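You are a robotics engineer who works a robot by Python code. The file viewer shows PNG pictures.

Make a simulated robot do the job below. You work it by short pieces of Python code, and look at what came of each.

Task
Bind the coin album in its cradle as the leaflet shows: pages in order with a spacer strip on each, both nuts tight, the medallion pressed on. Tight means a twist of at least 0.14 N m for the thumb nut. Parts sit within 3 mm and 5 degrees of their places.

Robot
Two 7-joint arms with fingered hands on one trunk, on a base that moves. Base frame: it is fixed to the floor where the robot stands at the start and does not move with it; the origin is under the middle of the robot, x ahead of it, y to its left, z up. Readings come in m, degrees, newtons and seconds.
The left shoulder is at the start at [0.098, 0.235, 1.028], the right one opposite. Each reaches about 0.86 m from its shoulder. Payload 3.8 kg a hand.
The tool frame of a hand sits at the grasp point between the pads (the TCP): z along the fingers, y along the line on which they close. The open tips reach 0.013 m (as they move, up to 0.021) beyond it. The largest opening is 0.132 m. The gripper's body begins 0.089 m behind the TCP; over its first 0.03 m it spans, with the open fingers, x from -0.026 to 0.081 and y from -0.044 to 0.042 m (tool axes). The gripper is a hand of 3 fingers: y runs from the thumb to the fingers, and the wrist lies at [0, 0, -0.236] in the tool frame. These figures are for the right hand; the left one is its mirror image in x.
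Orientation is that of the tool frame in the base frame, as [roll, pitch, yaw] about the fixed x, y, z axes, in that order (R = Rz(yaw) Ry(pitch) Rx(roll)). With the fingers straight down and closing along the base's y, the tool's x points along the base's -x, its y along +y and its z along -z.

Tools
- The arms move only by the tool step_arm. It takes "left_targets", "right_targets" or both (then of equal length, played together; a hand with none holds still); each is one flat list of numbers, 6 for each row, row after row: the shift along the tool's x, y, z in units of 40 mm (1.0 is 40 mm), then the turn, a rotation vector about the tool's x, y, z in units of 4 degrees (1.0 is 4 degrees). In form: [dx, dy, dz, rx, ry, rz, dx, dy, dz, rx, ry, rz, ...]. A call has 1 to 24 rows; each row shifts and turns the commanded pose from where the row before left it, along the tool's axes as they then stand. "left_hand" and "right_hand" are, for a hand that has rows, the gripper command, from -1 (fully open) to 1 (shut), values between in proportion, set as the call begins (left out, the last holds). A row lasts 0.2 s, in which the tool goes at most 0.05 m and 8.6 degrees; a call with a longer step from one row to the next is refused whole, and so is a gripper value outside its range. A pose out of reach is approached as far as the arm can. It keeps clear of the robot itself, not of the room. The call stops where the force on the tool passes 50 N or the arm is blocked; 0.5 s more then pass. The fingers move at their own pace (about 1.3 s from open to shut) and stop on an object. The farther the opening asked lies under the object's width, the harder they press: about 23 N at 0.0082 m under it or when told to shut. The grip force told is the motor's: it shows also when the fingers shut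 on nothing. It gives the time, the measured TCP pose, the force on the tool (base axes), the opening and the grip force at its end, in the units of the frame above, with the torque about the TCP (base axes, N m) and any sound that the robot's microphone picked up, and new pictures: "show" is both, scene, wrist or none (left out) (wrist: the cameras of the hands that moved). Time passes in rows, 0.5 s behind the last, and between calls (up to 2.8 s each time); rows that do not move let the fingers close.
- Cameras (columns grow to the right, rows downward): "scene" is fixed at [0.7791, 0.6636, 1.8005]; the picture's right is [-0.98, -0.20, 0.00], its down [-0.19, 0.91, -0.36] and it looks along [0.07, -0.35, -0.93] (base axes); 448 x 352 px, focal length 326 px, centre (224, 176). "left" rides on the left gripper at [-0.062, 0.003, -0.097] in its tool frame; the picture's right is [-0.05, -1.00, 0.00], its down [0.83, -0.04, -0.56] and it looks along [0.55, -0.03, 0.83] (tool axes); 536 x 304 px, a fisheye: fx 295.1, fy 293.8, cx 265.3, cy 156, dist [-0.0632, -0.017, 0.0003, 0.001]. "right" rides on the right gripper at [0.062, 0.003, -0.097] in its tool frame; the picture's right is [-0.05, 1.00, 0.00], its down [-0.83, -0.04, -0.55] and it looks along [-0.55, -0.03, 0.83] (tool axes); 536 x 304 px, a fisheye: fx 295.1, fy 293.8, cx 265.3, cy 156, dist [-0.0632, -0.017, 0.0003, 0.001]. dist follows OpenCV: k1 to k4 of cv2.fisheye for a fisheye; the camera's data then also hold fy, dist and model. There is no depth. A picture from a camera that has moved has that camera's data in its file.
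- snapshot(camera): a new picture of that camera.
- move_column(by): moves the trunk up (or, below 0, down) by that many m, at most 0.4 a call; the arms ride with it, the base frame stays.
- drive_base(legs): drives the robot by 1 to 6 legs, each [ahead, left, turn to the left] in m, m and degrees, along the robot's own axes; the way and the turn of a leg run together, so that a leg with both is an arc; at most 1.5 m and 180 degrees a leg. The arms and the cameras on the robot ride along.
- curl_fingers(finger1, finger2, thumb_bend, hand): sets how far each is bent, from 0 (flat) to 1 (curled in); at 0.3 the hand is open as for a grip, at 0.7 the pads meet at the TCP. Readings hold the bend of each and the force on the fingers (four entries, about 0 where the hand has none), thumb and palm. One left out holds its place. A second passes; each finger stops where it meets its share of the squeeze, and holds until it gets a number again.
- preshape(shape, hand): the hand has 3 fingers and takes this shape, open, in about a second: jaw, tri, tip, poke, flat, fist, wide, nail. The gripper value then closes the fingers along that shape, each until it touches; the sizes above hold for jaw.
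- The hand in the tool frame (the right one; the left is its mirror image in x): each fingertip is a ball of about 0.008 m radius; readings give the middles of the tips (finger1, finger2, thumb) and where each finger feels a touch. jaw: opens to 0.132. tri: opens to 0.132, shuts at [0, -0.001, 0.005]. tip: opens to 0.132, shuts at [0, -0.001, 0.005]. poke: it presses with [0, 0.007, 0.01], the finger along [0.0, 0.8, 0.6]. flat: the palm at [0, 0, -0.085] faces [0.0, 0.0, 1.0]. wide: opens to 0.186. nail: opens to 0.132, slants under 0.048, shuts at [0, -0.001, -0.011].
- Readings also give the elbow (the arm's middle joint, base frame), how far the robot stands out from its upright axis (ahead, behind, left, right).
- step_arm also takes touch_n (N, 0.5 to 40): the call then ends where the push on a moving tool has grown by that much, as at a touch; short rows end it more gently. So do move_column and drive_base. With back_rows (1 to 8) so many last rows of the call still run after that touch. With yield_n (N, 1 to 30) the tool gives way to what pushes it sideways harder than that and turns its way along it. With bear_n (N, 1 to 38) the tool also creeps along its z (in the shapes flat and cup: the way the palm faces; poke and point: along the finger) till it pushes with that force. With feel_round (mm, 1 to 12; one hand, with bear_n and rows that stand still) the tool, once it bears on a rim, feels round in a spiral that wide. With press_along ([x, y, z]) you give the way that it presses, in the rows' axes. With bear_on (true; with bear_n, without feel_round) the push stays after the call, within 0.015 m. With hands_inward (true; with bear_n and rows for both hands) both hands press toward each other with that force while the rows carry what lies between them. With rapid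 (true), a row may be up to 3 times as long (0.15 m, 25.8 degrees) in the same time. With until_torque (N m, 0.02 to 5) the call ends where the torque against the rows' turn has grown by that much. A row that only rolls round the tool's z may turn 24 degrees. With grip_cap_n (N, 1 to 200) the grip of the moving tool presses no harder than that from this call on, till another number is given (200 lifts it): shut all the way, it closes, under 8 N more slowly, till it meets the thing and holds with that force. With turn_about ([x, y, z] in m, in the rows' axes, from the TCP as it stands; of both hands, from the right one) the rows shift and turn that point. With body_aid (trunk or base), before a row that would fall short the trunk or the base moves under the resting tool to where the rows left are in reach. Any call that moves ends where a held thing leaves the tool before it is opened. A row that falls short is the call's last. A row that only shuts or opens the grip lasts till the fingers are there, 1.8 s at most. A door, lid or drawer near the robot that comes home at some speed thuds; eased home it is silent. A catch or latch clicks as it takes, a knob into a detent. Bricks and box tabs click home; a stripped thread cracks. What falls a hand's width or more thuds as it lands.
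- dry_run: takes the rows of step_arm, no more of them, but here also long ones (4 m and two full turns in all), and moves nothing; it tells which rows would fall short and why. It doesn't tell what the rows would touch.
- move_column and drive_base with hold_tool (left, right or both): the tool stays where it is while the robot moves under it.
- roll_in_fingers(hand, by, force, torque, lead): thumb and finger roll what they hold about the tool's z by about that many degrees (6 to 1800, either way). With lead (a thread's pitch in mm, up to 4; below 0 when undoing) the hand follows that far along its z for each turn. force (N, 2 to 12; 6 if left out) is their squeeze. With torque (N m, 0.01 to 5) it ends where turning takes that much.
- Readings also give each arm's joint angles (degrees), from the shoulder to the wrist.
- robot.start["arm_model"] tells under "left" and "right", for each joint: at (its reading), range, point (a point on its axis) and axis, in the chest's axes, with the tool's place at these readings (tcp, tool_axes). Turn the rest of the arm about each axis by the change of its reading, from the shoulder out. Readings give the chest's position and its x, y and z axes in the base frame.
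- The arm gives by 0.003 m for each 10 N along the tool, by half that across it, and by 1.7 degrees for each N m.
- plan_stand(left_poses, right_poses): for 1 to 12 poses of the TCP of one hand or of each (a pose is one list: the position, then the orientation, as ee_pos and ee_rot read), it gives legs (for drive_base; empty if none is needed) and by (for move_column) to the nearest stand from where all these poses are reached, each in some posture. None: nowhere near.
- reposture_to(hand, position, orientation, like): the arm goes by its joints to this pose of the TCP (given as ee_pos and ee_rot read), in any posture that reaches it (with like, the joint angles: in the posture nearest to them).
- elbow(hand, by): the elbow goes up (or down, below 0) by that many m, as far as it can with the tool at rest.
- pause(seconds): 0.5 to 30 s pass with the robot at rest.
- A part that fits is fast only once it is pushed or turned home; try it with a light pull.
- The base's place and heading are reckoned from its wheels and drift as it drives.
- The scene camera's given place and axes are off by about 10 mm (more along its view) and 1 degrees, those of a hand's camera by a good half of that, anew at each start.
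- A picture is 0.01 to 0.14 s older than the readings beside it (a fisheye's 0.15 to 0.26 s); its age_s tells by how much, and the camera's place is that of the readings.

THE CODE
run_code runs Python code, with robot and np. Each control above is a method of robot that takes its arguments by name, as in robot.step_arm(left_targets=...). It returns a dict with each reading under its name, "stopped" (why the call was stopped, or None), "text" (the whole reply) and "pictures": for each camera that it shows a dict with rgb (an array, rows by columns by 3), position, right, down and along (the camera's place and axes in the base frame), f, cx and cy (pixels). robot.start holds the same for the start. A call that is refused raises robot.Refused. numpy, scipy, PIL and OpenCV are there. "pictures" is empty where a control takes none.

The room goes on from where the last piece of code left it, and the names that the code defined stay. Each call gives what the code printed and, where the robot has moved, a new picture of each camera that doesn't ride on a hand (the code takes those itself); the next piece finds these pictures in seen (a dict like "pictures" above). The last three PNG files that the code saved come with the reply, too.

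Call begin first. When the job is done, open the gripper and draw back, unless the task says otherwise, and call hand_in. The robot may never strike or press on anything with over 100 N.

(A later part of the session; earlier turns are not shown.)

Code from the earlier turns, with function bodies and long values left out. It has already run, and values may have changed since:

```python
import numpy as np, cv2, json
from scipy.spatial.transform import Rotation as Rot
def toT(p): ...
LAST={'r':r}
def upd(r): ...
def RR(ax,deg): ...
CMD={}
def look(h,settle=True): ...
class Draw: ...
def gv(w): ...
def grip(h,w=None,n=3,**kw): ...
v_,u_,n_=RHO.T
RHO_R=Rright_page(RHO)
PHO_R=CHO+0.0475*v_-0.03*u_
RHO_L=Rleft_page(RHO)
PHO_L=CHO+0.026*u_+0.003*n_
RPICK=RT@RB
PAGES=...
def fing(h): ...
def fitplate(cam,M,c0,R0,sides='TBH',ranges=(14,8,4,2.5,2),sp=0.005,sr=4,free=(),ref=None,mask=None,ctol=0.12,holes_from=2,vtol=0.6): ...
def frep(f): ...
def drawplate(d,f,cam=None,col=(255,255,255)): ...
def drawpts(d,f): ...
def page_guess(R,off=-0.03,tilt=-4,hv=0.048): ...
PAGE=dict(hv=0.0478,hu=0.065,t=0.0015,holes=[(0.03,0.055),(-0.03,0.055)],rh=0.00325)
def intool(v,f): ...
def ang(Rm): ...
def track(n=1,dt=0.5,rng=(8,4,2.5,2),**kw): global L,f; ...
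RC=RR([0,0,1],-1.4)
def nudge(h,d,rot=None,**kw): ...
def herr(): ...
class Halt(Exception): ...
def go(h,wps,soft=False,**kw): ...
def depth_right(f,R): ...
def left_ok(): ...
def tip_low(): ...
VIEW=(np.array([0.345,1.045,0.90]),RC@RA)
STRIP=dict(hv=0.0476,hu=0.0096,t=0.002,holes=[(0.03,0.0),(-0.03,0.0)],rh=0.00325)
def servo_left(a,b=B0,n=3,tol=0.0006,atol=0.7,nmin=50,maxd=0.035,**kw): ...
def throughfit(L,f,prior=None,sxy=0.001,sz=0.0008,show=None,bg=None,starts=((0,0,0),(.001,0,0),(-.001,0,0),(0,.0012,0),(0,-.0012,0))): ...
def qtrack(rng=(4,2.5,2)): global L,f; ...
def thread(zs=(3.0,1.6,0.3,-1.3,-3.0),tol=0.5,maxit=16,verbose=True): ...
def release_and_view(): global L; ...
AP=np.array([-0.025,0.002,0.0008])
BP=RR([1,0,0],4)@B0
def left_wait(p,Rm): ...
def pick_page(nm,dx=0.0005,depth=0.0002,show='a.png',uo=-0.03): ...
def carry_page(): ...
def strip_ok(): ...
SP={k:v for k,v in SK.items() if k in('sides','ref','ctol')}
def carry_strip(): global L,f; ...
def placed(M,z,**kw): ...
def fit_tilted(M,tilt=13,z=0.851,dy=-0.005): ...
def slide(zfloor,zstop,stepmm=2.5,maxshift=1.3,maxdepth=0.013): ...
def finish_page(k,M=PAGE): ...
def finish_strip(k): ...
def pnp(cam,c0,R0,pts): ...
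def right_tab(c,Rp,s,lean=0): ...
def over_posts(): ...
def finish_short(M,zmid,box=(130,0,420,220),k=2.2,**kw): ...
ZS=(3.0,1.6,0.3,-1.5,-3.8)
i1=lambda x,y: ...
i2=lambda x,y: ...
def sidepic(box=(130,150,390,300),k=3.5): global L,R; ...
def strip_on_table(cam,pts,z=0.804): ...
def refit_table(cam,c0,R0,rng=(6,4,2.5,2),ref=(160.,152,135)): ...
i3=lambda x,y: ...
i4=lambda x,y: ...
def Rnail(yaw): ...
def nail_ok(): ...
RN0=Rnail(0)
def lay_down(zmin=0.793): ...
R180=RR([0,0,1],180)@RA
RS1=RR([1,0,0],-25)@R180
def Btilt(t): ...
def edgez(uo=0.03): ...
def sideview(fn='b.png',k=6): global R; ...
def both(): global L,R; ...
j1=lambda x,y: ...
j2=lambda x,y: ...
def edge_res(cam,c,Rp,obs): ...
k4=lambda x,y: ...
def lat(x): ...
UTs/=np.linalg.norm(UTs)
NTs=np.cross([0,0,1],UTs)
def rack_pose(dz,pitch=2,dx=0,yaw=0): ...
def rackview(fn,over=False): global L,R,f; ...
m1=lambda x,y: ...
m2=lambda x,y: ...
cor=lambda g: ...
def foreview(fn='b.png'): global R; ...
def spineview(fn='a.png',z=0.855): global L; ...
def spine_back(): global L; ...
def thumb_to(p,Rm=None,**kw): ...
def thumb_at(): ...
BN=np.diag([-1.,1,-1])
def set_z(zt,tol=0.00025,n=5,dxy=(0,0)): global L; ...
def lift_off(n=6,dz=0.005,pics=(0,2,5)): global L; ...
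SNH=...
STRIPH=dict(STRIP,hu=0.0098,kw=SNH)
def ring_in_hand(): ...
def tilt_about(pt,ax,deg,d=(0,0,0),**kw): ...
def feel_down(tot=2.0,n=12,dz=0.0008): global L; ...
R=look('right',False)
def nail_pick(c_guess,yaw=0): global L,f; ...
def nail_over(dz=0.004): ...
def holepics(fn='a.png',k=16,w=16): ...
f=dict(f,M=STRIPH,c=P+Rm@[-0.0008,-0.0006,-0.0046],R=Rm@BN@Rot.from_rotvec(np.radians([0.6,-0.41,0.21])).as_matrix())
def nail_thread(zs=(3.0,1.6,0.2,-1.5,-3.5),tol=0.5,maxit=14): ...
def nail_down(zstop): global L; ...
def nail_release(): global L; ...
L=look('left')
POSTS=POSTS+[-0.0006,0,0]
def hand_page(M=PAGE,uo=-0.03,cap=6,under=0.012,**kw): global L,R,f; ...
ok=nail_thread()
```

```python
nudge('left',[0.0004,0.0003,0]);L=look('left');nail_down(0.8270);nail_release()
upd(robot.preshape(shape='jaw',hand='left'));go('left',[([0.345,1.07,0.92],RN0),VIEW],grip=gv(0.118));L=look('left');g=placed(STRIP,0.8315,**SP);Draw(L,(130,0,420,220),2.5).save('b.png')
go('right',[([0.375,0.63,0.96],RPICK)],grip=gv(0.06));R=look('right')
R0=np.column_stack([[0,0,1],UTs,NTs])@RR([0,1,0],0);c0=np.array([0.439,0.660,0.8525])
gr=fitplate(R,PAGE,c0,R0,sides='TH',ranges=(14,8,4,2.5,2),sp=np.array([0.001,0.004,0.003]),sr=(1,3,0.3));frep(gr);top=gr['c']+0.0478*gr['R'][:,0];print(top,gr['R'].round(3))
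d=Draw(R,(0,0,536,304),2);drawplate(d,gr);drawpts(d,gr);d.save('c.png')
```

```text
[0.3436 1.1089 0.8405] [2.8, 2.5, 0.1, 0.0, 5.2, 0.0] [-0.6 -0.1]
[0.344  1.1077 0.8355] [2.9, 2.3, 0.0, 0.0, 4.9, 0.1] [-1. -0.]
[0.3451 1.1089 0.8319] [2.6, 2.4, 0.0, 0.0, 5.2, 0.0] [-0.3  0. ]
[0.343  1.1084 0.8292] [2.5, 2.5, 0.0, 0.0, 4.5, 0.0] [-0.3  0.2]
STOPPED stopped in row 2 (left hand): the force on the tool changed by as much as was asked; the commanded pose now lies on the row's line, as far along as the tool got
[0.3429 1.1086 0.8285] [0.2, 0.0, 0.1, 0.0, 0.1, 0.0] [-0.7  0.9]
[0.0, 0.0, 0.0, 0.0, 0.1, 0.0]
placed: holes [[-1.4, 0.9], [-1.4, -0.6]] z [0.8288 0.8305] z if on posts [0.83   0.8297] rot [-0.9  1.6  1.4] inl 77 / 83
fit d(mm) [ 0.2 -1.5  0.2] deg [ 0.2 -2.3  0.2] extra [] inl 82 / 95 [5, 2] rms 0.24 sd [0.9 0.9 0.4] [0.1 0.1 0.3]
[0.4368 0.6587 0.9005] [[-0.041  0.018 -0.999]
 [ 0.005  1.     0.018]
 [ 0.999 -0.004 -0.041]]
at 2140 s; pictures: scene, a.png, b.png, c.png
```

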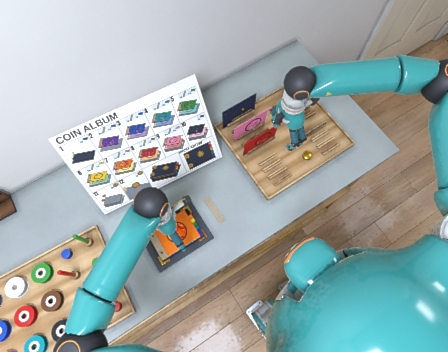

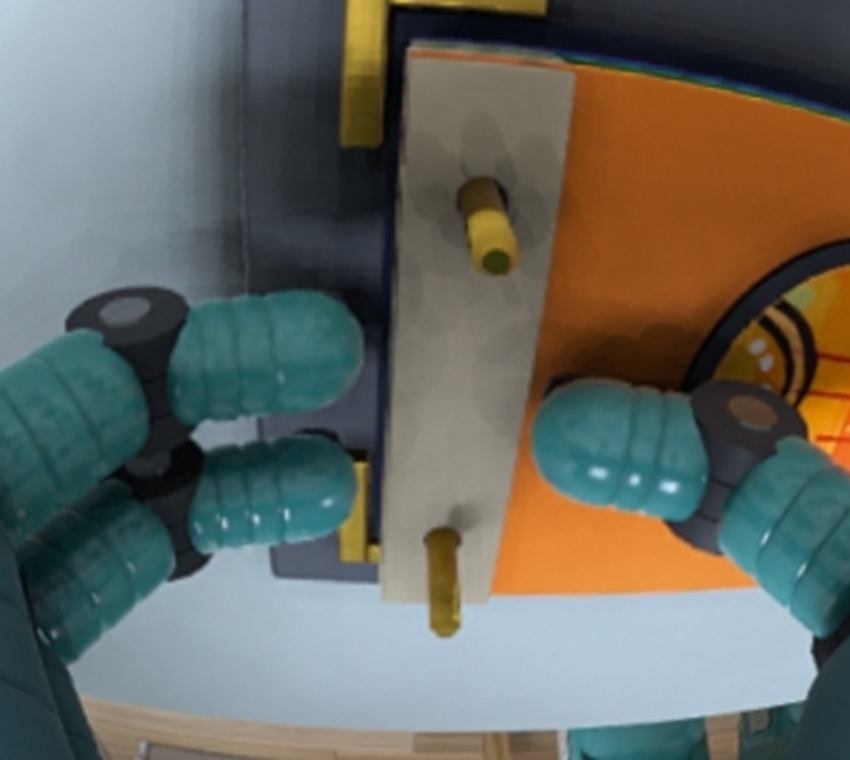

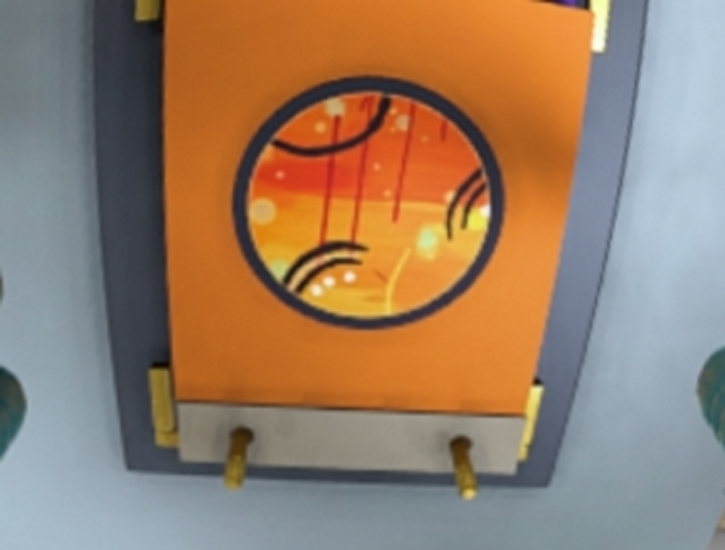

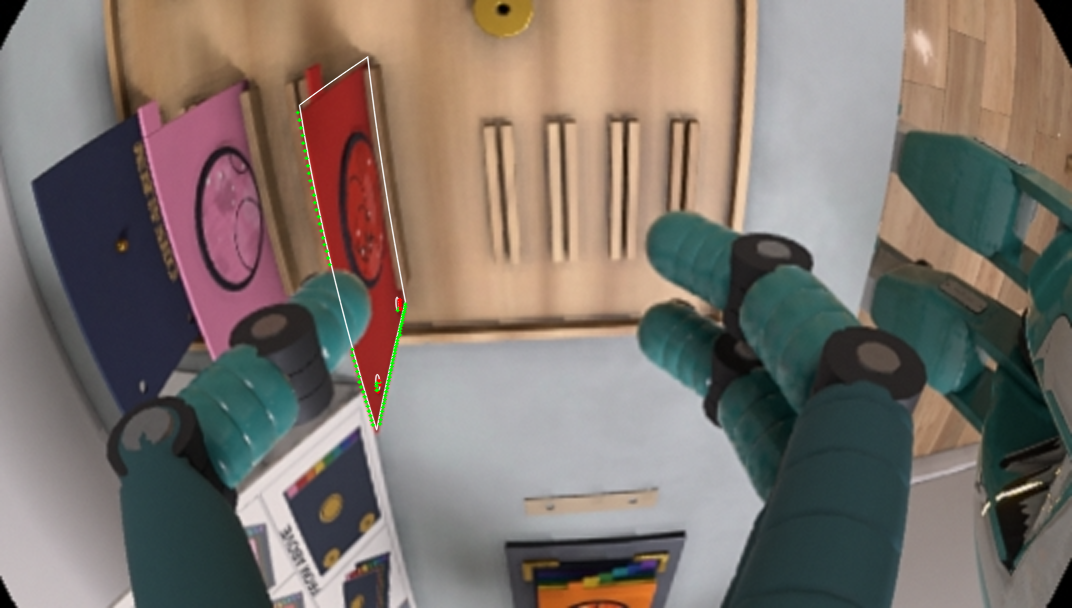

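```python
PAGES['red']=(0.4370,0.6587)
pick_page('red',depth=0.001,show='b.png');hand_page();carry_page();ok=thread(ZS,verbose=True);print(ok);fing('left');Draw(L,(130,60,420,260),3).save('a.png')
```

```text
down err [ 1.2  0.7 -0.7] [0.0, 0.1, 0.0, 0.0, 0.0, 0.1]
fit d(mm) [ 1.7 -1.7 -0.2] deg [-0.4  0.4  1.2] extra [] inl 142 / 143 [20, 20] rms 0.26 sd [0.1 0.1 0.1] [0.2 0.2 0.1]
right depth [7.3, 7.8, 6.8]
servo: in hand [-25.    3.2  19.8] [-0.6 -0.1 -0. ] inl 140 [14, 19] rms 0.22
servo: in hand [-24.3   2.3   1.4] [0.2 0.5 0. ] inl 142 [16, 17] rms 0.26
edge z 5.0 -2.4
in hand [-25.4   1.    0.3] [0.7 5.3 1.5] inl 130 [16, 17] w 0.092 ff [2.6, 3.1, 0.0, 0.1, 4.3, 0.1] touch z [0.0052, 0.0043, -0.004]
left ok True
in hand [-25.4   0.5   0.3] [1.1 5.4 1.2] inl 131 [17, 17] w 0.0916 ff [2.1, 2.7, 0.1, 0.1, 4.8, 0.0] touch z [0.0047, 0.0054, -0.0044]
over posts [-25.5   0.5   0.6] [2.1 5.6 1.2] 144 [-1.7 -5.1  5.9]
0 e [-0.5 -2.3  2.8] dy -0.0 shift [-0. -0.] c92
1 e [-0.2 -1.1  1.3] dy 0.4 shift [-0.  -0.1] c110
2 e [0.3 0.2 1.2] dy -0.2 shift [-0.1 -0. ] c128
2 e [ 0.3  0.2 -0. ] dy 0.1 shift [-0.2 -0.2] c114
3 e [-0.4 -0.8 -0.9] dy -0.1 shift [-0.3 -0.2] c191
4 e [-0.2 -0.9 -3.7] dy -0.1 shift [-0.1 -0.1] c185
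True
left w 0.0912 gf 5.8 ff [2.1, 2.7, 0.1, 0.0, 4.6, 0.0] tips [[-0.0115, 0.0539, 0.0054], [0.0118, 0.0533, 0.0053], [0.0002, -0.0535, 0.004]] F [ 0.2 -0.5  0.3]
at 2195 s; pictures: scene, b.png, a.png
```

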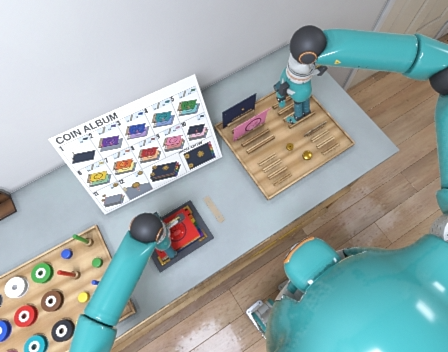

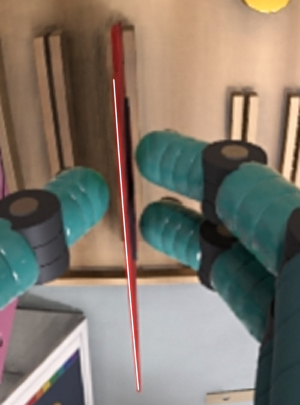

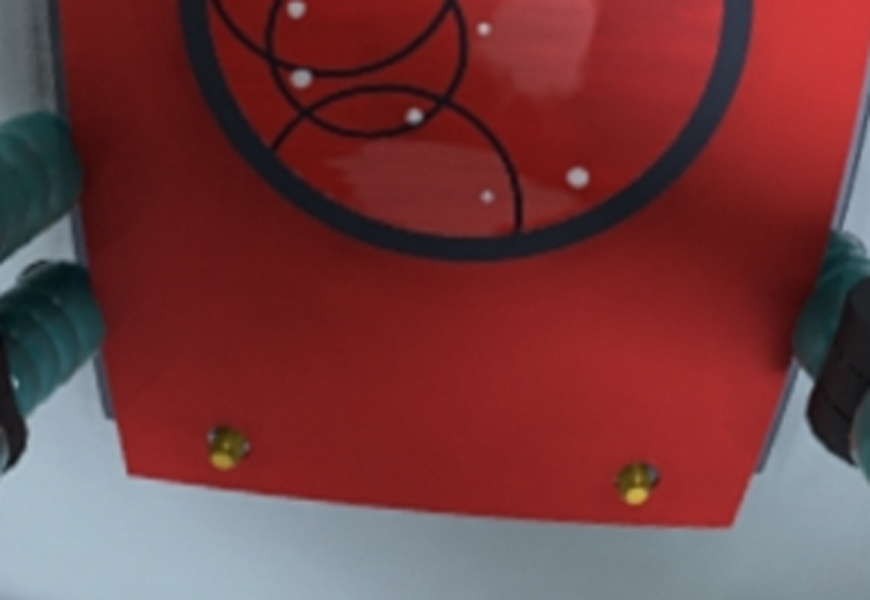

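```python
release_and_view();g=placed(PAGE,0.833,sides='TBHE');spineview('a.png',z=0.851);Draw(L,(200,45,340,135),7).save('c.png')
```

```text
sounds []
placed: holes [[-1.0, 0.4], [-1.0, -0.2]] z [0.8334 0.8328] z if on posts [0.8339 0.8326] rot [-0.2 -0.6  0.5] inl 135 / 135
at 2208 s; pictures: scene, a.png, c.png
```

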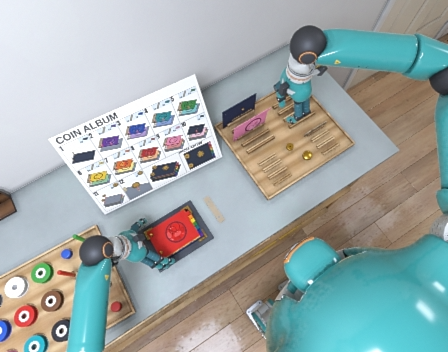

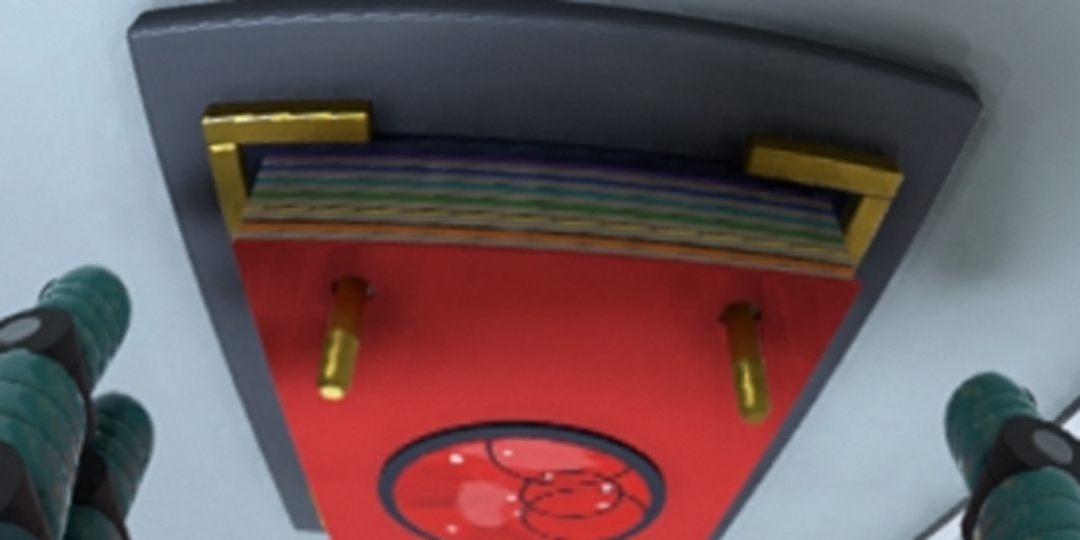

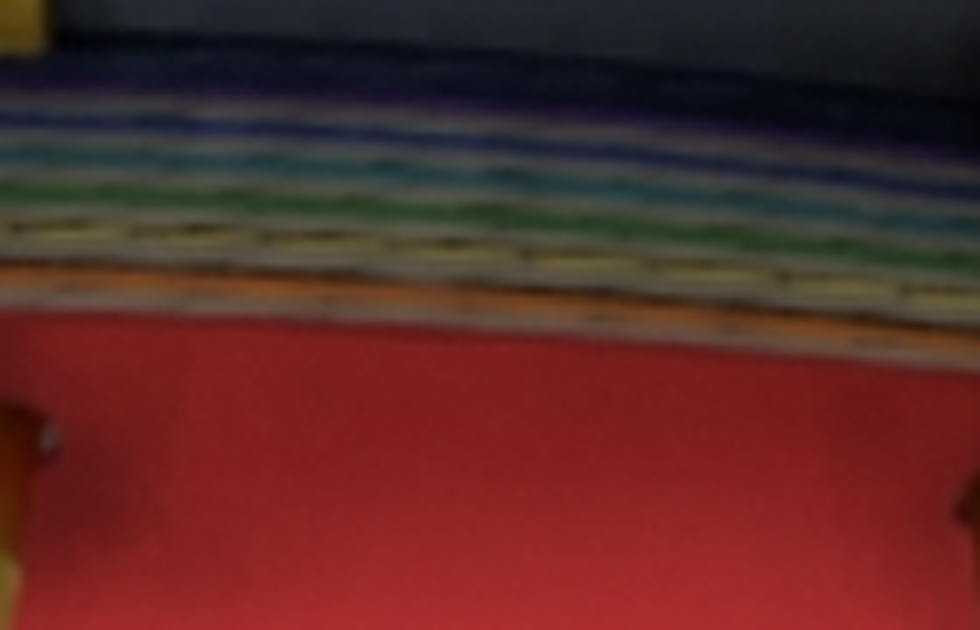

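```python
go('left',[([0.346,1.11,0.90],RS1),([0.345,1.08,0.925],R180),([0.345,1.0,0.925],RN0)],step=0.03,ang=8)
nail_pick([0.3455,0.904],0.0);nail_over(0.0035);ok=nail_thread();holepics('a.png',k=10);print(ok,L['tool'][0])
```

```text
fit d(mm) [-0.   1.9 -0.1] deg [-0.  -0.3  0.3] extra [] inl 110 / 128 [15, 12] rms 0.28 sd [0.1 0.  0.2] [0.3 0.2 0. ]
servo: in hand [ 0.3 -1.9  5.8] [-0.1  0.3  0.2] inl 117 [13, 18] rms 0.29
STOPPED stopped in row 6 (left hand): the force on the tool changed by as much as was asked; the commanded pose now lies on the row's line, as far along as the tool got
[0.3459 0.9074 0.7974] [0.4, 0.1, 0.0, 0.1, 0.0, 0.0]
left w 0.0054 gf 0.0 ff [0.1, 0.2, 0.0, 0.1, 0.7, 0.0] tips [[-0.0123, 0.0107, -0.0107], [0.012, 0.0107, -0.0104], [-0.0001, -0.0125, -0.0123]] F [-0.1  0.4  0.7]
left w 0.0075 gf 0.1 ff [0.0, 0.0, 0.0, 0.0, 0.0, 0.0] tips [[-0.0123, 0.0107, -0.0107], [0.0117, 0.0115, -0.0108], [0.0001, -0.0129, -0.0125]] F [-0.6  0.4  0. ]
Traceback (most recent call last):
  File "code228", line 3, in <module>
    nail_pick([0.3455,0.904],0.0);nail_over(0.0035);ok=nail_thread();holepics('a.png',k=10);print(ok,L['tool'][0])
    ~~~~~~~~~^^^^^^^^^^^^^^^^^^^^
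  File "code218", line 12, in nail_pick
    if not nail_ok(): raise Halt('no pinch')
                      ^^^^^^^^^^^^^^^^^^^^^^
Halt: no pinch
at 2223 s; pictures: scene
```

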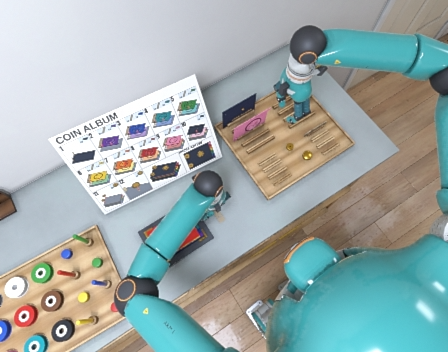

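```python
grip('left',0.025,n=4,grip_cap_n=10);L=look('left');KW={**SNH,'ref':np.array([160.,152,135]),'sp':np.array([0.003,0.003,0.0005]),'sr':(0.3,0.3,4)}
f=fitplate(L,STRIPH,f['c'],f['R'],ranges=(10,6,4,2),**KW);frep(f);a,b=intool(L,f);print(a,np.degrees(Rot.from_matrix(BN.T@b).as_rotvec()));Draw(L,(0,0,536,304),2).save('b.png')
KW['sr']=(0.2,0.2,2);servo_left(np.array([0,-0.0015,0.003]),BN,n=2,nmin=55,maxd=0.05,tol=0.0007,atol=0.6,**KW);CMD['left']=L['tool']
r=nudge('left',[0,0,0.7985-L['tool'][0][2]],step=0.002,touch_n=2.5,soft=True);L=look('left');feel_down(2.5,n=6);print(L['tips']);Draw(L,(0,0,536,304),2).save('a.png')
```

```text
fit d(mm) [-0.5 -1.7 -1. ] deg [-0.   0.2 -1.1] extra [] inl 116 / 128 [13, 16] rms 0.32 sd [0.1 0.  0.1] [0.3 0.1 0. ]
[ 0.0015 -0.0041  0.0035] [-0.0923  0.5571 -0.8296]
servo: in hand [ 0.2 -1.6  3.3] [ 0.  -0.1 -0. ] inl 117 [12, 18] rms 0.28
[0.3459 0.9054 0.7973] [0.5, 0.1, 0.0, 0.1, 0.0, 0.0] [[-0.0124, 0.0469, -0.0117], None, None]
[0.3459 0.9051 0.797 ] [2.2, 0.4, 0.0, 0.1, 0.2, 0.0] [[-0.0131, 0.0166, -0.0035], [0.0085, 0.0185, -0.0032], None]
[[-0.0121  0.0201 -0.0118]
 [ 0.0124  0.0202 -0.0105]
 [ 0.0004 -0.022  -0.0119]]
at 2230 s; pictures: scene, b.png, a.png
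```

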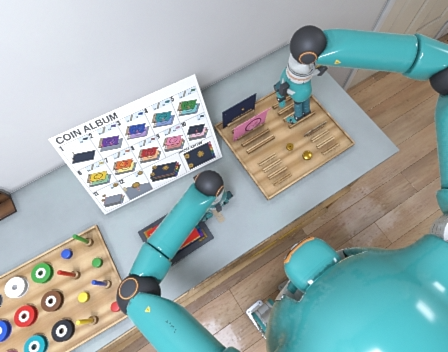

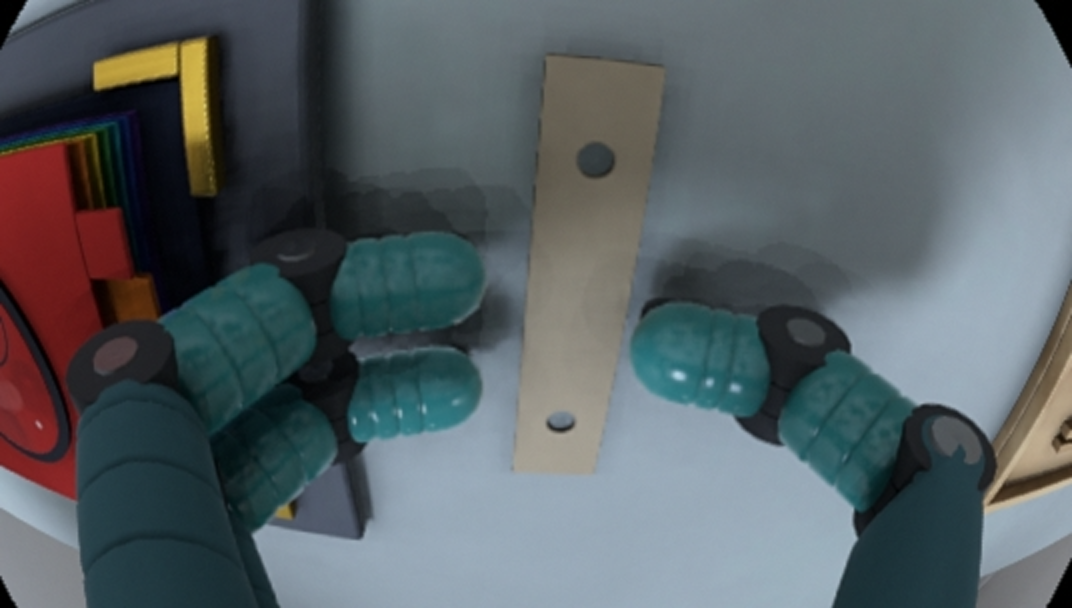

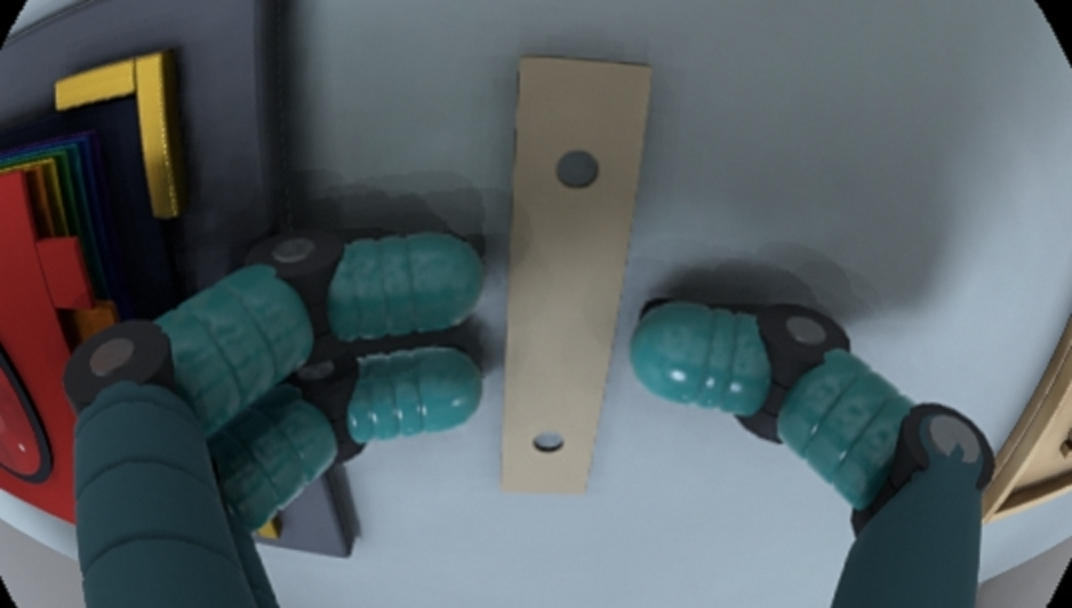

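```python
P,Rm=L['tool'];tilt_about(P+Rm@[0,0.017,-0.003],[1,0,0],0.6,d=(0,-0.002,0));L=look('left');print(LAST['r']['left_finger forces'],LAST['r'].get('left_touch'));feel_down(3.0,n=3)
r=upd(robot.step_arm(left_targets=[0.]*6*9,left_hand=gv(0.007),grip_cap_n=5,bear_n=3));L=look('left');fing('left')
CMD['left']=L['tool'];nudge('left',[0,0,0.007],step=0.003);L=look('left');fing('left');assert nail_ok()
P,Rm=L['tool'];f=fitplate(L,STRIPH,P+Rm@[0,-0.0015,-0.0045],Rm@BN,ranges=(6,4,2.5,2),**{**SNH,'ref':np.array([150.,140,120])});a,b=intool(L,f);print('in hand',(a*1000).round(1),np.degrees(Rot.from_matrix(BN.T@b).as_rotvec()).round(2),f['n'])
nail_over(0.0035);ok=nail_thread();holepics('a.png',k=10);print(ok,L['tool'][0])
```

```text
[2.2, 1.4, 0.0, 0.0, 1.0, 0.1] [[-0.0105, 0.0171, -0.0023], [0.0117, 0.0161, -0.0035], [0.0008, -0.0214, -0.003]]
left w 0.0134 gf 5.2 ff [2.9, 2.8, 0.0, 0.0, 5.0, 0.0] tips [[-0.0125, 0.0139, -0.0106], [0.0116, 0.0143, -0.0111], [0.0002, -0.017, -0.0117]] F [-0.7 -0.   2.4]
left w 0.0126 gf 5.6 ff [1.8, 1.9, 0.0, 0.0, 3.7, 0.0] tips [[-0.0125, 0.0139, -0.0106], [0.0116, 0.0143, -0.0111], [0.0002, -0.017, -0.0117]] F [-0.5 -0.2  0. ]
in hand [ 0.  -0.8 -4.5] [ 0.41 -0.59 -0.11] 96
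over posts [-0.4 -0.6 -5.3] [ 0.32 -1.11  0.19] 100 [[0.0, 0.9, 3.2], [0.0, 0.7, 3.1]]
left w 0.0125 gf 5.0 ff [2.0, 1.8, 0.0, 0.0, 3.5, 0.0] tips [[-0.0127, 0.0142, -0.0101], [0.0113, 0.0145, -0.0105], [0.0002, -0.017, -0.0117]] F [0.9 0.6 0.2]
0 E [[0.5, 0.7, 3.2], [0.5, 0.6, 3.2]] shift [0.2 0. ] c335 ff [2.0, 1.8, 3.5]
1 E [[0.5, 0.6, 1.8], [0.5, 0.7, 1.8]] shift [0.1 0. ] c311 ff [1.9, 1.8, 3.4]
1 E [[0.1, -0.0, 1.8], [0.1, -0.4, 1.7]] shift [0.2 0.1] c350 ff [2.0, 1.9, 3.5]
2 E [[-0.1, -0.2, -0.8], [-0.1, -0.7, -0.7]] shift [0.4 0.1] c228 ff [1.9, 1.8, 3.6]
2 E [[0.5, 0.4, 0.7], [0.5, 0.9, 0.7]] shift [0.3 0.1] c335 ff [1.9, 1.8, 3.6]
2 E [[-0.2, -0.2, 0.6], [-0.2, 0.1, 0.7]] shift [0.4 0.1] c330 ff [2.0, 1.8, 3.5]
3 E [[-0.6, -0.6, -3.4], [-0.5, -0.1, -3.2]] shift [0.5 0.2] c248 ff [1.9, 1.8, 3.7]
4 E [[-1.2, -0.5, -1.8], [-1.2, -0.3, -1.6]] shift [0.4 0.2] c506 ff [2.0, 1.8, 3.5]
True [0.3437 1.1083 0.8437]
at 2250 s; pictures: scene, a.png
```

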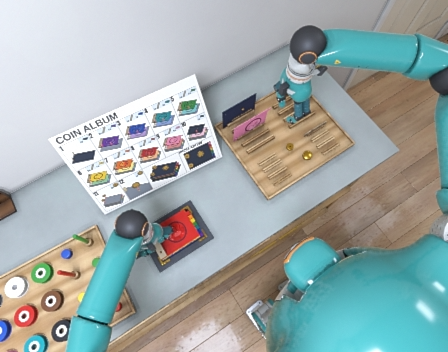

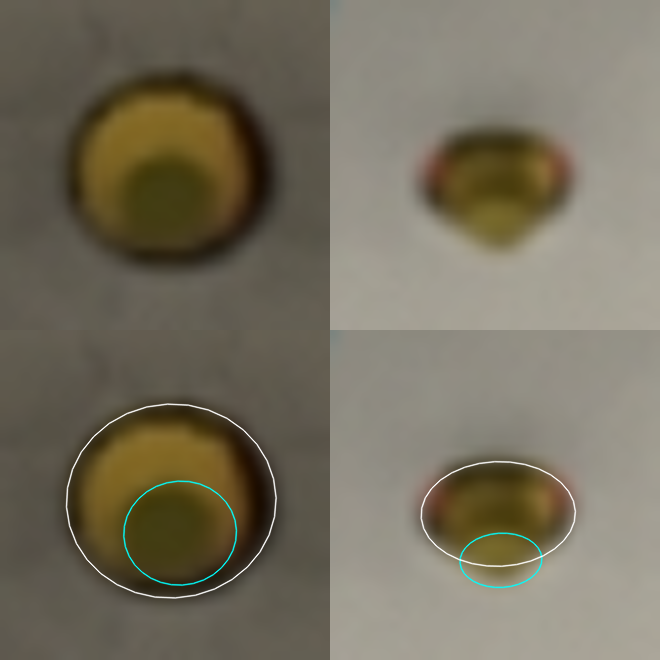

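```python
nail_down(0.8325);nail_release()
upd(robot.preshape(shape='jaw',hand='left'));go('left',[([0.345,1.07,0.92],RN0),VIEW],grip=gv(0.118));L=look('left');g=placed(STRIP,0.835,**SP);Draw(L,(130,0,420,220),2.5).save('c.png')
assert g['n']>70 and abs(g['zz'].mean()-0.8345)<0.002
pick_page('pink',depth=0.001,show='b.png');hand_page();carry_page();ok=thread(ZS,verbose=True);print(ok);fing('left');Draw(L,(130,60,420,260),3).save('a.png')
```

```text
[0.3442 1.1085 0.84  ] [1.9, 1.8, 0.1, 0.0, 3.5, 0.1] [-0.1 -0. ]
[0.345  1.1078 0.8359] [2.0, 1.7, 0.0, 0.1, 3.7, 0.1] [-0.1 -0. ]
pose error [ 0.0015 -0.0011  0.0024] 0.1264662146245085
[0.3448 1.108  0.8337] [2.0, 1.7, 0.0, 0.0, 4.2, 0.0] [-0.  0.]
[0.3441 1.1077 0.8314] [1.9, 1.9, 0.0, 0.0, 4.0, 0.0] [0.  0.1]
[0.0, 0.1, 0.0, 0.0, 0.0, 0.0]
placed: holes [[-1.3, 0.6], [-1.3, 0.8]] z [0.8345 0.8341] z if on posts [0.8353 0.8351] rot [-0.7 -0.4 -0.2] inl 61 / 84
Traceback (most recent call last):
  File "code231", line 4, in <module>
    assert g['n']>70 and abs(g['zz'].mean()-0.8345)<0.002
           ^^^^^^^^^^^^^^^^^^^^^^^^^^^^^^^^^^^^^^^^^^^^^^
AssertionError
at 2265 s; pictures: scene, a.png, c.png
```

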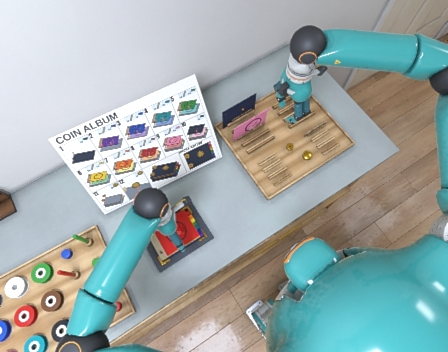

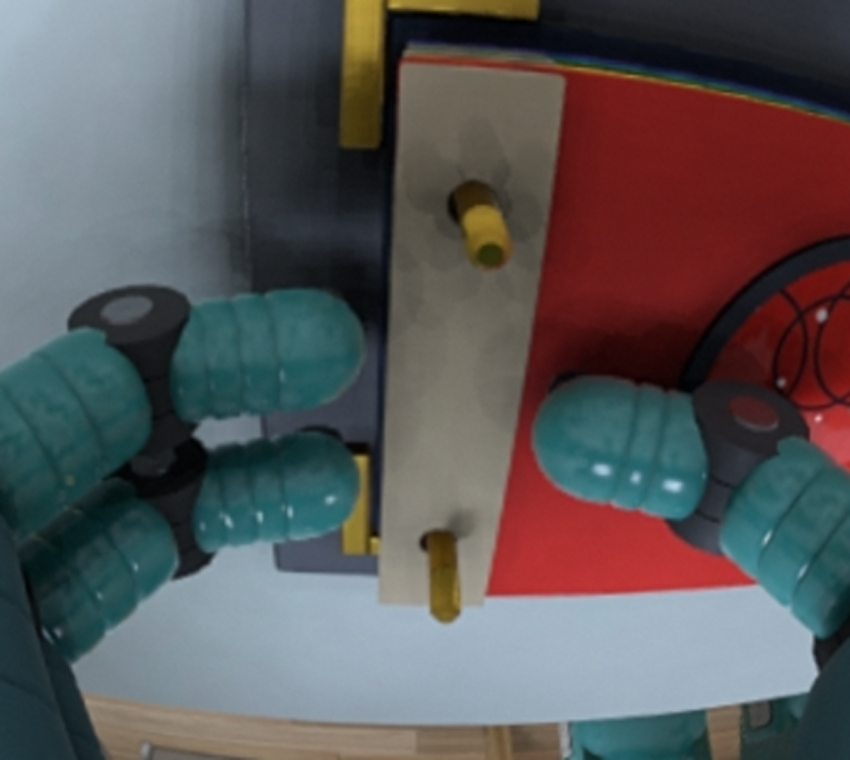

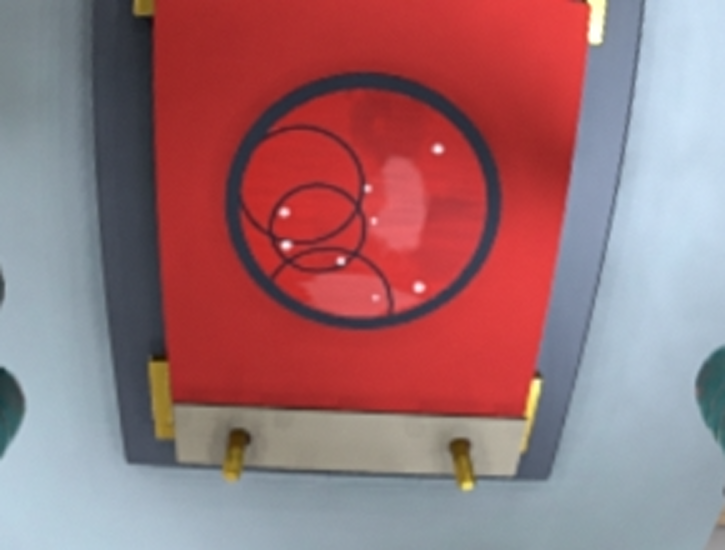

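```python
pick_page('pink',depth=0.001,show='b.png');hand_page();carry_page();ok=thread(ZS,verbose=True);print(ok);fing('left');Draw(L,(130,60,420,260),3).save('a.png')
```

```text
down err [-0.3  0.3  0.4] [0.1, 0.0, 0.0, 0.1, 0.0, 0.0]
fit d(mm) [ 0.7 -0.9  0.5] deg [-0.8  0.2  0.6] extra [] inl 140 / 144 [20, 19] rms 0.22 sd [0.1 0.1 0.1] [0.2 0.2 0.1]
right depth [5.7, 6.4, 5.6]
servo: in hand [-24.    0.3  20.1] [ 0.5 -0.4 -0.3] inl 136 [11, 20] rms 0.24
servo: in hand [-25.1   2.1   0.5] [ 0.1 -0.2  0.1] inl 134 [14, 19] rms 0.26
edge z 3.6 -2.7
in hand [-26.9  -0.3  -0.1] [0.8 4.  2.3] inl 126 [15, 19] w 0.089 ff [4.1, 3.4, 0.1, 0.0, 5.2, 0.1] touch z [0.0033, 0.0041, -0.0035]
left ok True
in hand [-26.8  -1.3   0.8] [3.5 3.7 1.7] inl 134 [16, 19] w 0.0881 ff [3.4, 2.5, 0.0, 0.0, 6.0, 0.0] touch z [0.0044, 0.0026, -0.0027]
over posts [-26.9  -1.5   2. ] [6.4 3.7 1.5] 139 [-0.7 -3.7  6.6]
0 e [ 1.2 -2.9  3.3] dy 0.1 shift [-0.  -0.1] c92
0 e [ 0.4 -2.4  1.9] dy 0.5 shift [ 0.1 -0. ] c105
0 e [-0.3 -1.5  2.7] dy 0.1 shift [ 0.  -0.1] c103
1 e [-0.2 -1.6  1.7] dy 0.2 shift [ 0.1 -0.1] c107
1 e [-0.2 -1.6  1.8] dy 0.2 shift [ 0.1 -0.1] c100
1 e [-0.5 -0.1  1.5] dy -0.0 shift [ 0.1 -0.1] c88
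1 e [ 0.1 -0.5  1.1] dy 0.1 shift [ 0. -0.] c99
2 e [ 0.1 -0.7  1.2] dy 0.0 shift [ 0.  -0.1] c105
3 e [ 0.1  0.7 -1.1] dy 0.2 shift [-0.1 -0.2] c127
4 e [-0.1 -0.7  0.2] dy -0.2 shift [-5.7 -4.1] c193
part shifted
False
left w 0.0845 gf 3.6 ff [3.6, 1.6, 0.1, 0.0, 5.5, 0.1] tips [[-0.012, 0.0504, 0.0047], [0.0118, 0.0476, 0.005], [0.0003, -0.0554, 0.0036]] F [0.6 0.4 0.4]
at 2322 s; pictures: scene, b.png, a.png
```

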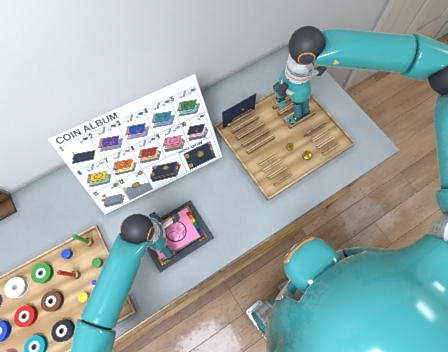

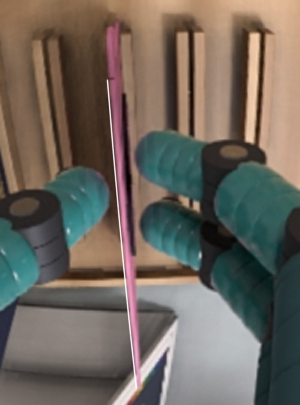

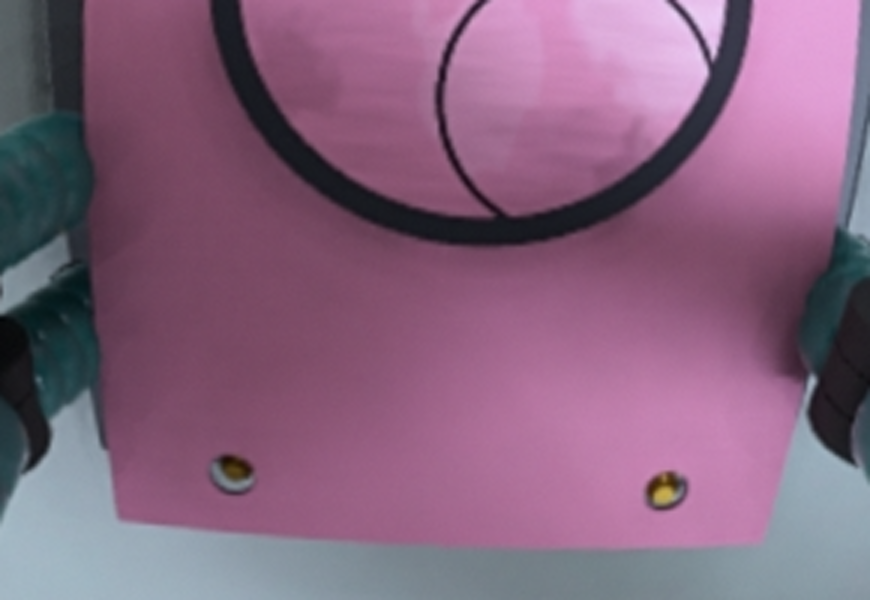

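```python
a,b=qtrack((6,4,2));frep(f);E=throughfit(L,f);print((a*1000).round(1),ang(b),'E',(E[0]*1000).round(1),E[3]);print('rot',np.degrees(Rot.from_matrix(RC.T@f['R']).as_rotvec()).round(1),'fore z',(f['c']-0.065*f['R'][:,1])[2],'tip low',tip_low());fing('left');print(LAST['r'].get('left_touch'));holepics('a.png',k=12)
```

```text
fit d(mm) [-0.3  0.   0.1] deg [ 0.6  0.3 -0.1] extra [] inl 138 / 151 [17, 17] rms 0.25 sd [0.  0.1 0. ] [0.1 0.1 0. ]
[-26.9  -2.3   3.9] [14.4  2.5  1. ] E [[-0.3 -0.9  1.6]
 [-0.3 -0.8  0.2]] 152.4642111478368
rot [ 8.3 -1.3 -0.4] fore z 0.8356328694805737 tip low 0.8273574181311721
left w 0.0851 gf 4.0 ff [3.1, 1.2, 0.0, 0.0, 4.4, 0.1] tips [[-0.012, 0.0504, 0.0047], [0.0118, 0.0476, 0.005], [0.0006, -0.057, 0.0046]] F [ 0.2 -0.4  0.2]
[[-0.0115, 0.0443, 0.0024], [0.0105, 0.0442, -0.0024], [0.0005, -0.0513, -0.0037]]
at 2323 s; pictures: scene, a.png
```

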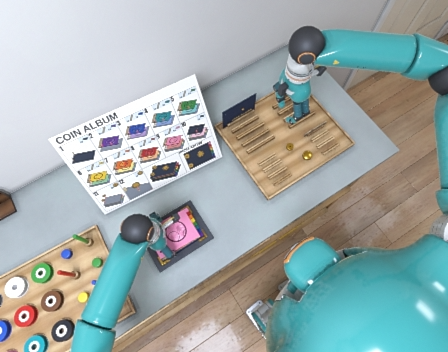

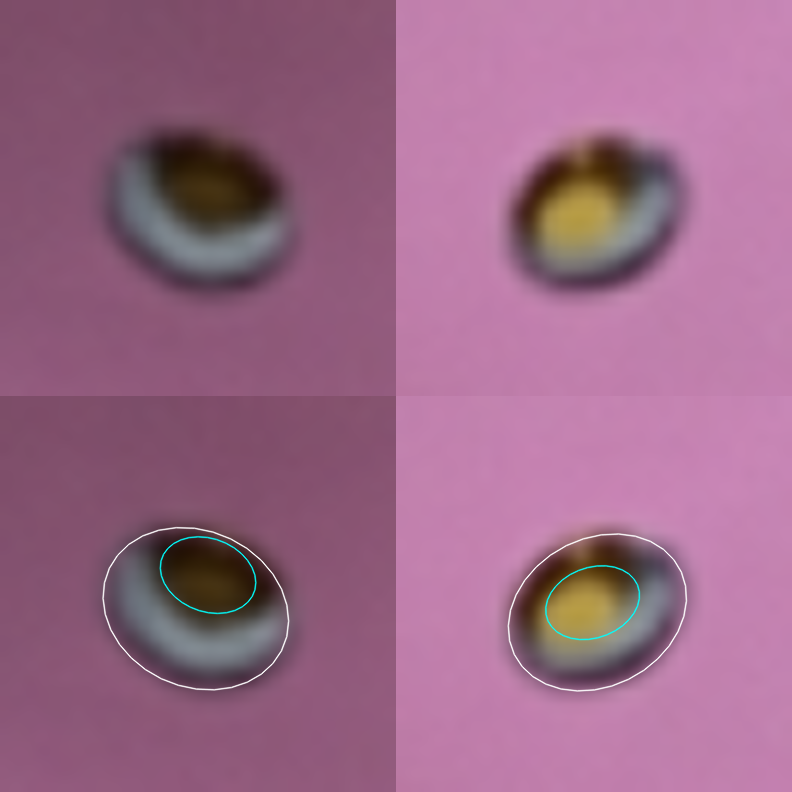

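```python
CMD['left']=L['tool']
for i in range(3):
    E=throughfit(L,f,starts=((0,0,0),))[0];e=E.mean(0)
    if E[:,2].max()<-0.0012: break
    r=nudge('left',[-0.6*e[0],-0.6*e[1],-0.0014],step=0.001,touch_n=2.5,soft=True);a,b=qtrack((6,4,2));E=throughfit(L,f,starts=((0,0,0),))[0];print((a*1000).round(1),ang(b),(E*1000).round(1).tolist(),LAST['r']['left_finger forces'],toT(LAST['r']['left_mean force']).round(1))
    if r['stopped']: break
holepics('a.png',k=12)
```

```text
[-24.1  -2.2   2.1] [14.3 -6.2  3.3] [[-6.1, 2.7, 6.1], [-5.2, 0.7, -4.0]] [0.0, 0.0, 0.1, 0.1, 0.0, 0.1] [0.5 0.2 3.2]
STOPPED stopped in row 1 (left hand): the force on the tool changed by as much as was asked; the commanded pose now lies on the row's line, as far along as the tool got
[-21.9  -0.8   0.6] [ 6.4 -8.3  3.1] [[-2.2, 6.0, 1.3], [-1.0, 4.2, -10.8]] [0.1, 0.0, 0.1, 0.1, 0.1, 0.0] [ 0.5 -0.2  2.8]
at 2327 s; pictures: scene, a.png
```

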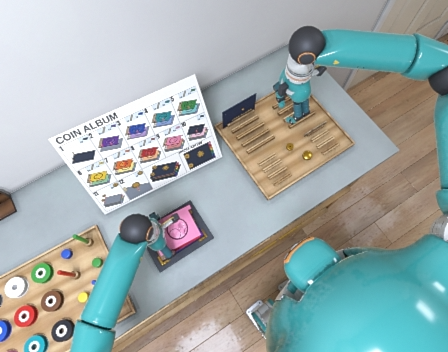

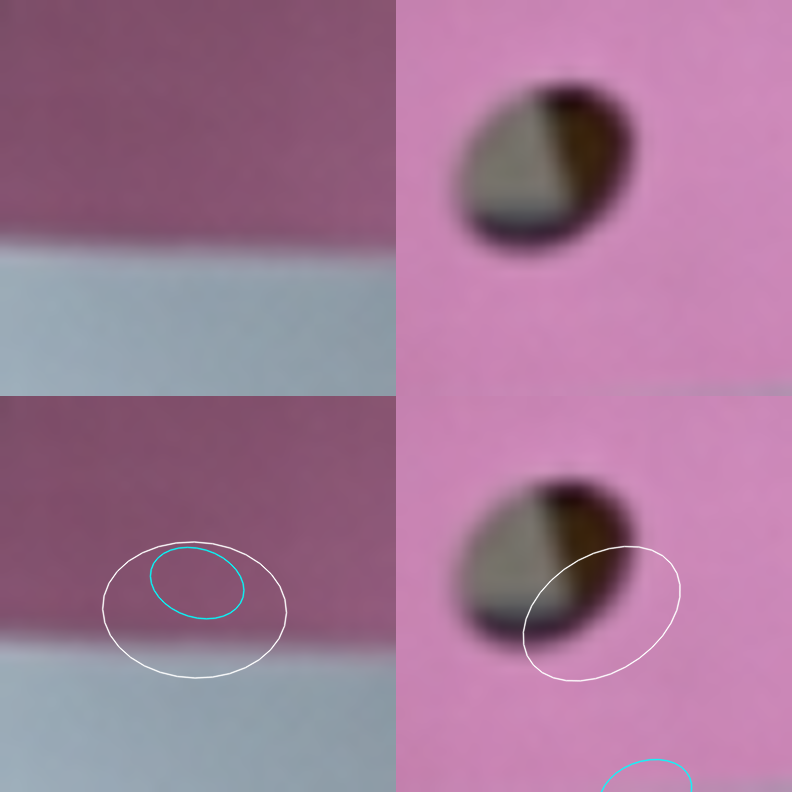

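```python
L=look('left');fing('left');print(LAST['r'].get('left_touch'),L['tool'][0]);P,Rm=L['tool'];print([(P+Rm@t).round(4).tolist() for t in L['tips']]);Draw(L,(0,0,536,304),2).save('a.png')
```

```text
left w 0.0829 gf 0.5 ff [0.1, 0.0, 0.0, 0.0, 0.0, 0.0] tips [[-0.0115, 0.0513, 0.0052], [0.0122, 0.0505, 0.0045], [0.0005, -0.0538, 0.0041]] F [0.4 0.9 4.8]
None [0.3467 1.0782 0.8455]
[[0.3975, 1.0637, 0.8447], [0.398, 1.0873, 0.8427], [0.2933, 1.0809, 0.8381]]
at 2331 s; pictures: scene, a.png
```

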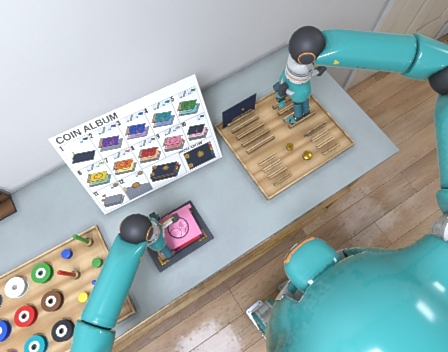

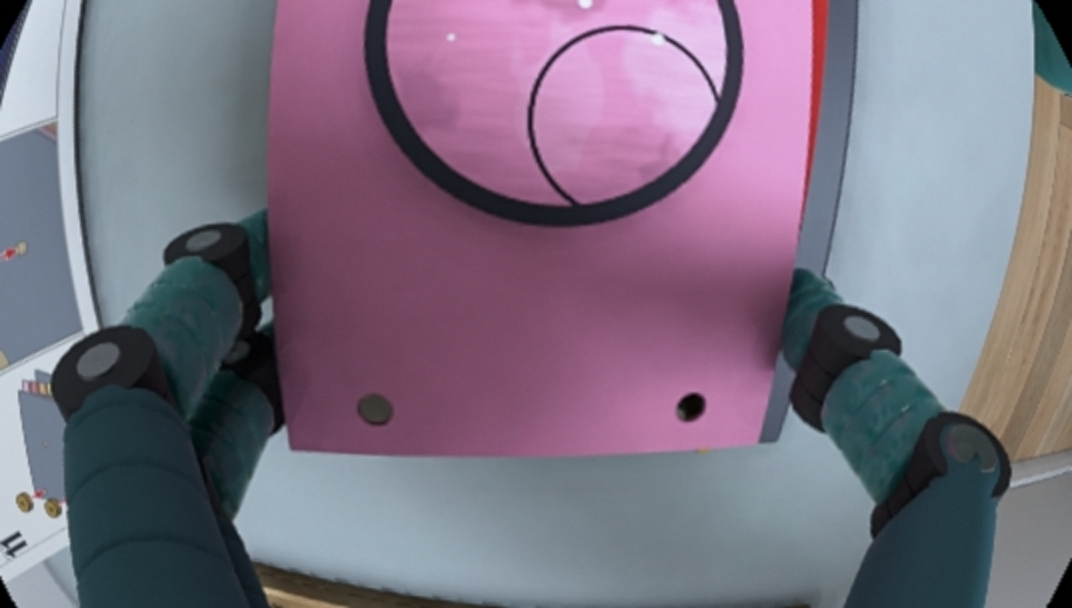

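```python
c0,R0=pnp(L,f['c'],f['R'],[((0.0478,0.065),(290/2,448/2)),((-0.0478,0.065),(757/2,441/2)),((0.03,0.055),(375/2,409/2)),((-0.03,0.055),(691/2,407/2))])
f=fitplate(L,PAGE,c0,R0,ranges=(10,6,4,2.5,2),sp=0.006,sr=6);frep(f);a,b=intool(L,f);print((a*1000).round(1),ang(b),'rot',np.degrees(Rot.from_matrix(RC.T@f['R']).as_rotvec()).round(1),(herr()*1000).round(1))
print('posts in page frame',((POSTS-f['c'])@f['R']*1000).round(1));print('corners',[(f['c']+s*0.0478*f['R'][:,0]+t*0.065*f['R'][:,1]).round(4).tolist() for s in(1,-1) for t in(1,-1)]);edgez(0.03)
d=Draw(L,(100,0,440,260),3);drawplate(d,f);drawpts(d,f)
for p in POSTS: d.circ(p,0.0017,np.array([0,0,1.]),(0,255,255))
d.save('a.png')
```

```text
fit d(mm) [ 0.   0.5 -6.1] deg [ 5.2 -0.1 -0.1] extra [] inl 130 / 144 [12, 14] rms 0.24 sd [0.1 0.1 0. ] [0.1 0.1 0. ]
[-39.1   2.8   1.3] [14.9 -5.7 -0.6] rot [ 8.4 -9.3 -1.5] [[  3.5 -14.    9. ]
 [  4.3 -11.7  -0.5]]
posts in page frame [[ 24.3  67.3 -10.2]
 [-34.9  66.5  -0.4]]
corners [[0.397, 1.1004, 0.8658], [0.392, 0.9719, 0.8466], [0.3028, 1.1063, 0.8506], [0.2978, 0.9778, 0.8314]]
edges in tool: finger [-11.2  50.3 -11. ] thumb [ -9.  -44.8  -1.7] tips [[-11.5, 51.3, 5.2], [12.2, 50.5, 4.5], [0.5, -53.8, 4.1]]
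at 2331 s; pictures: a.png
```

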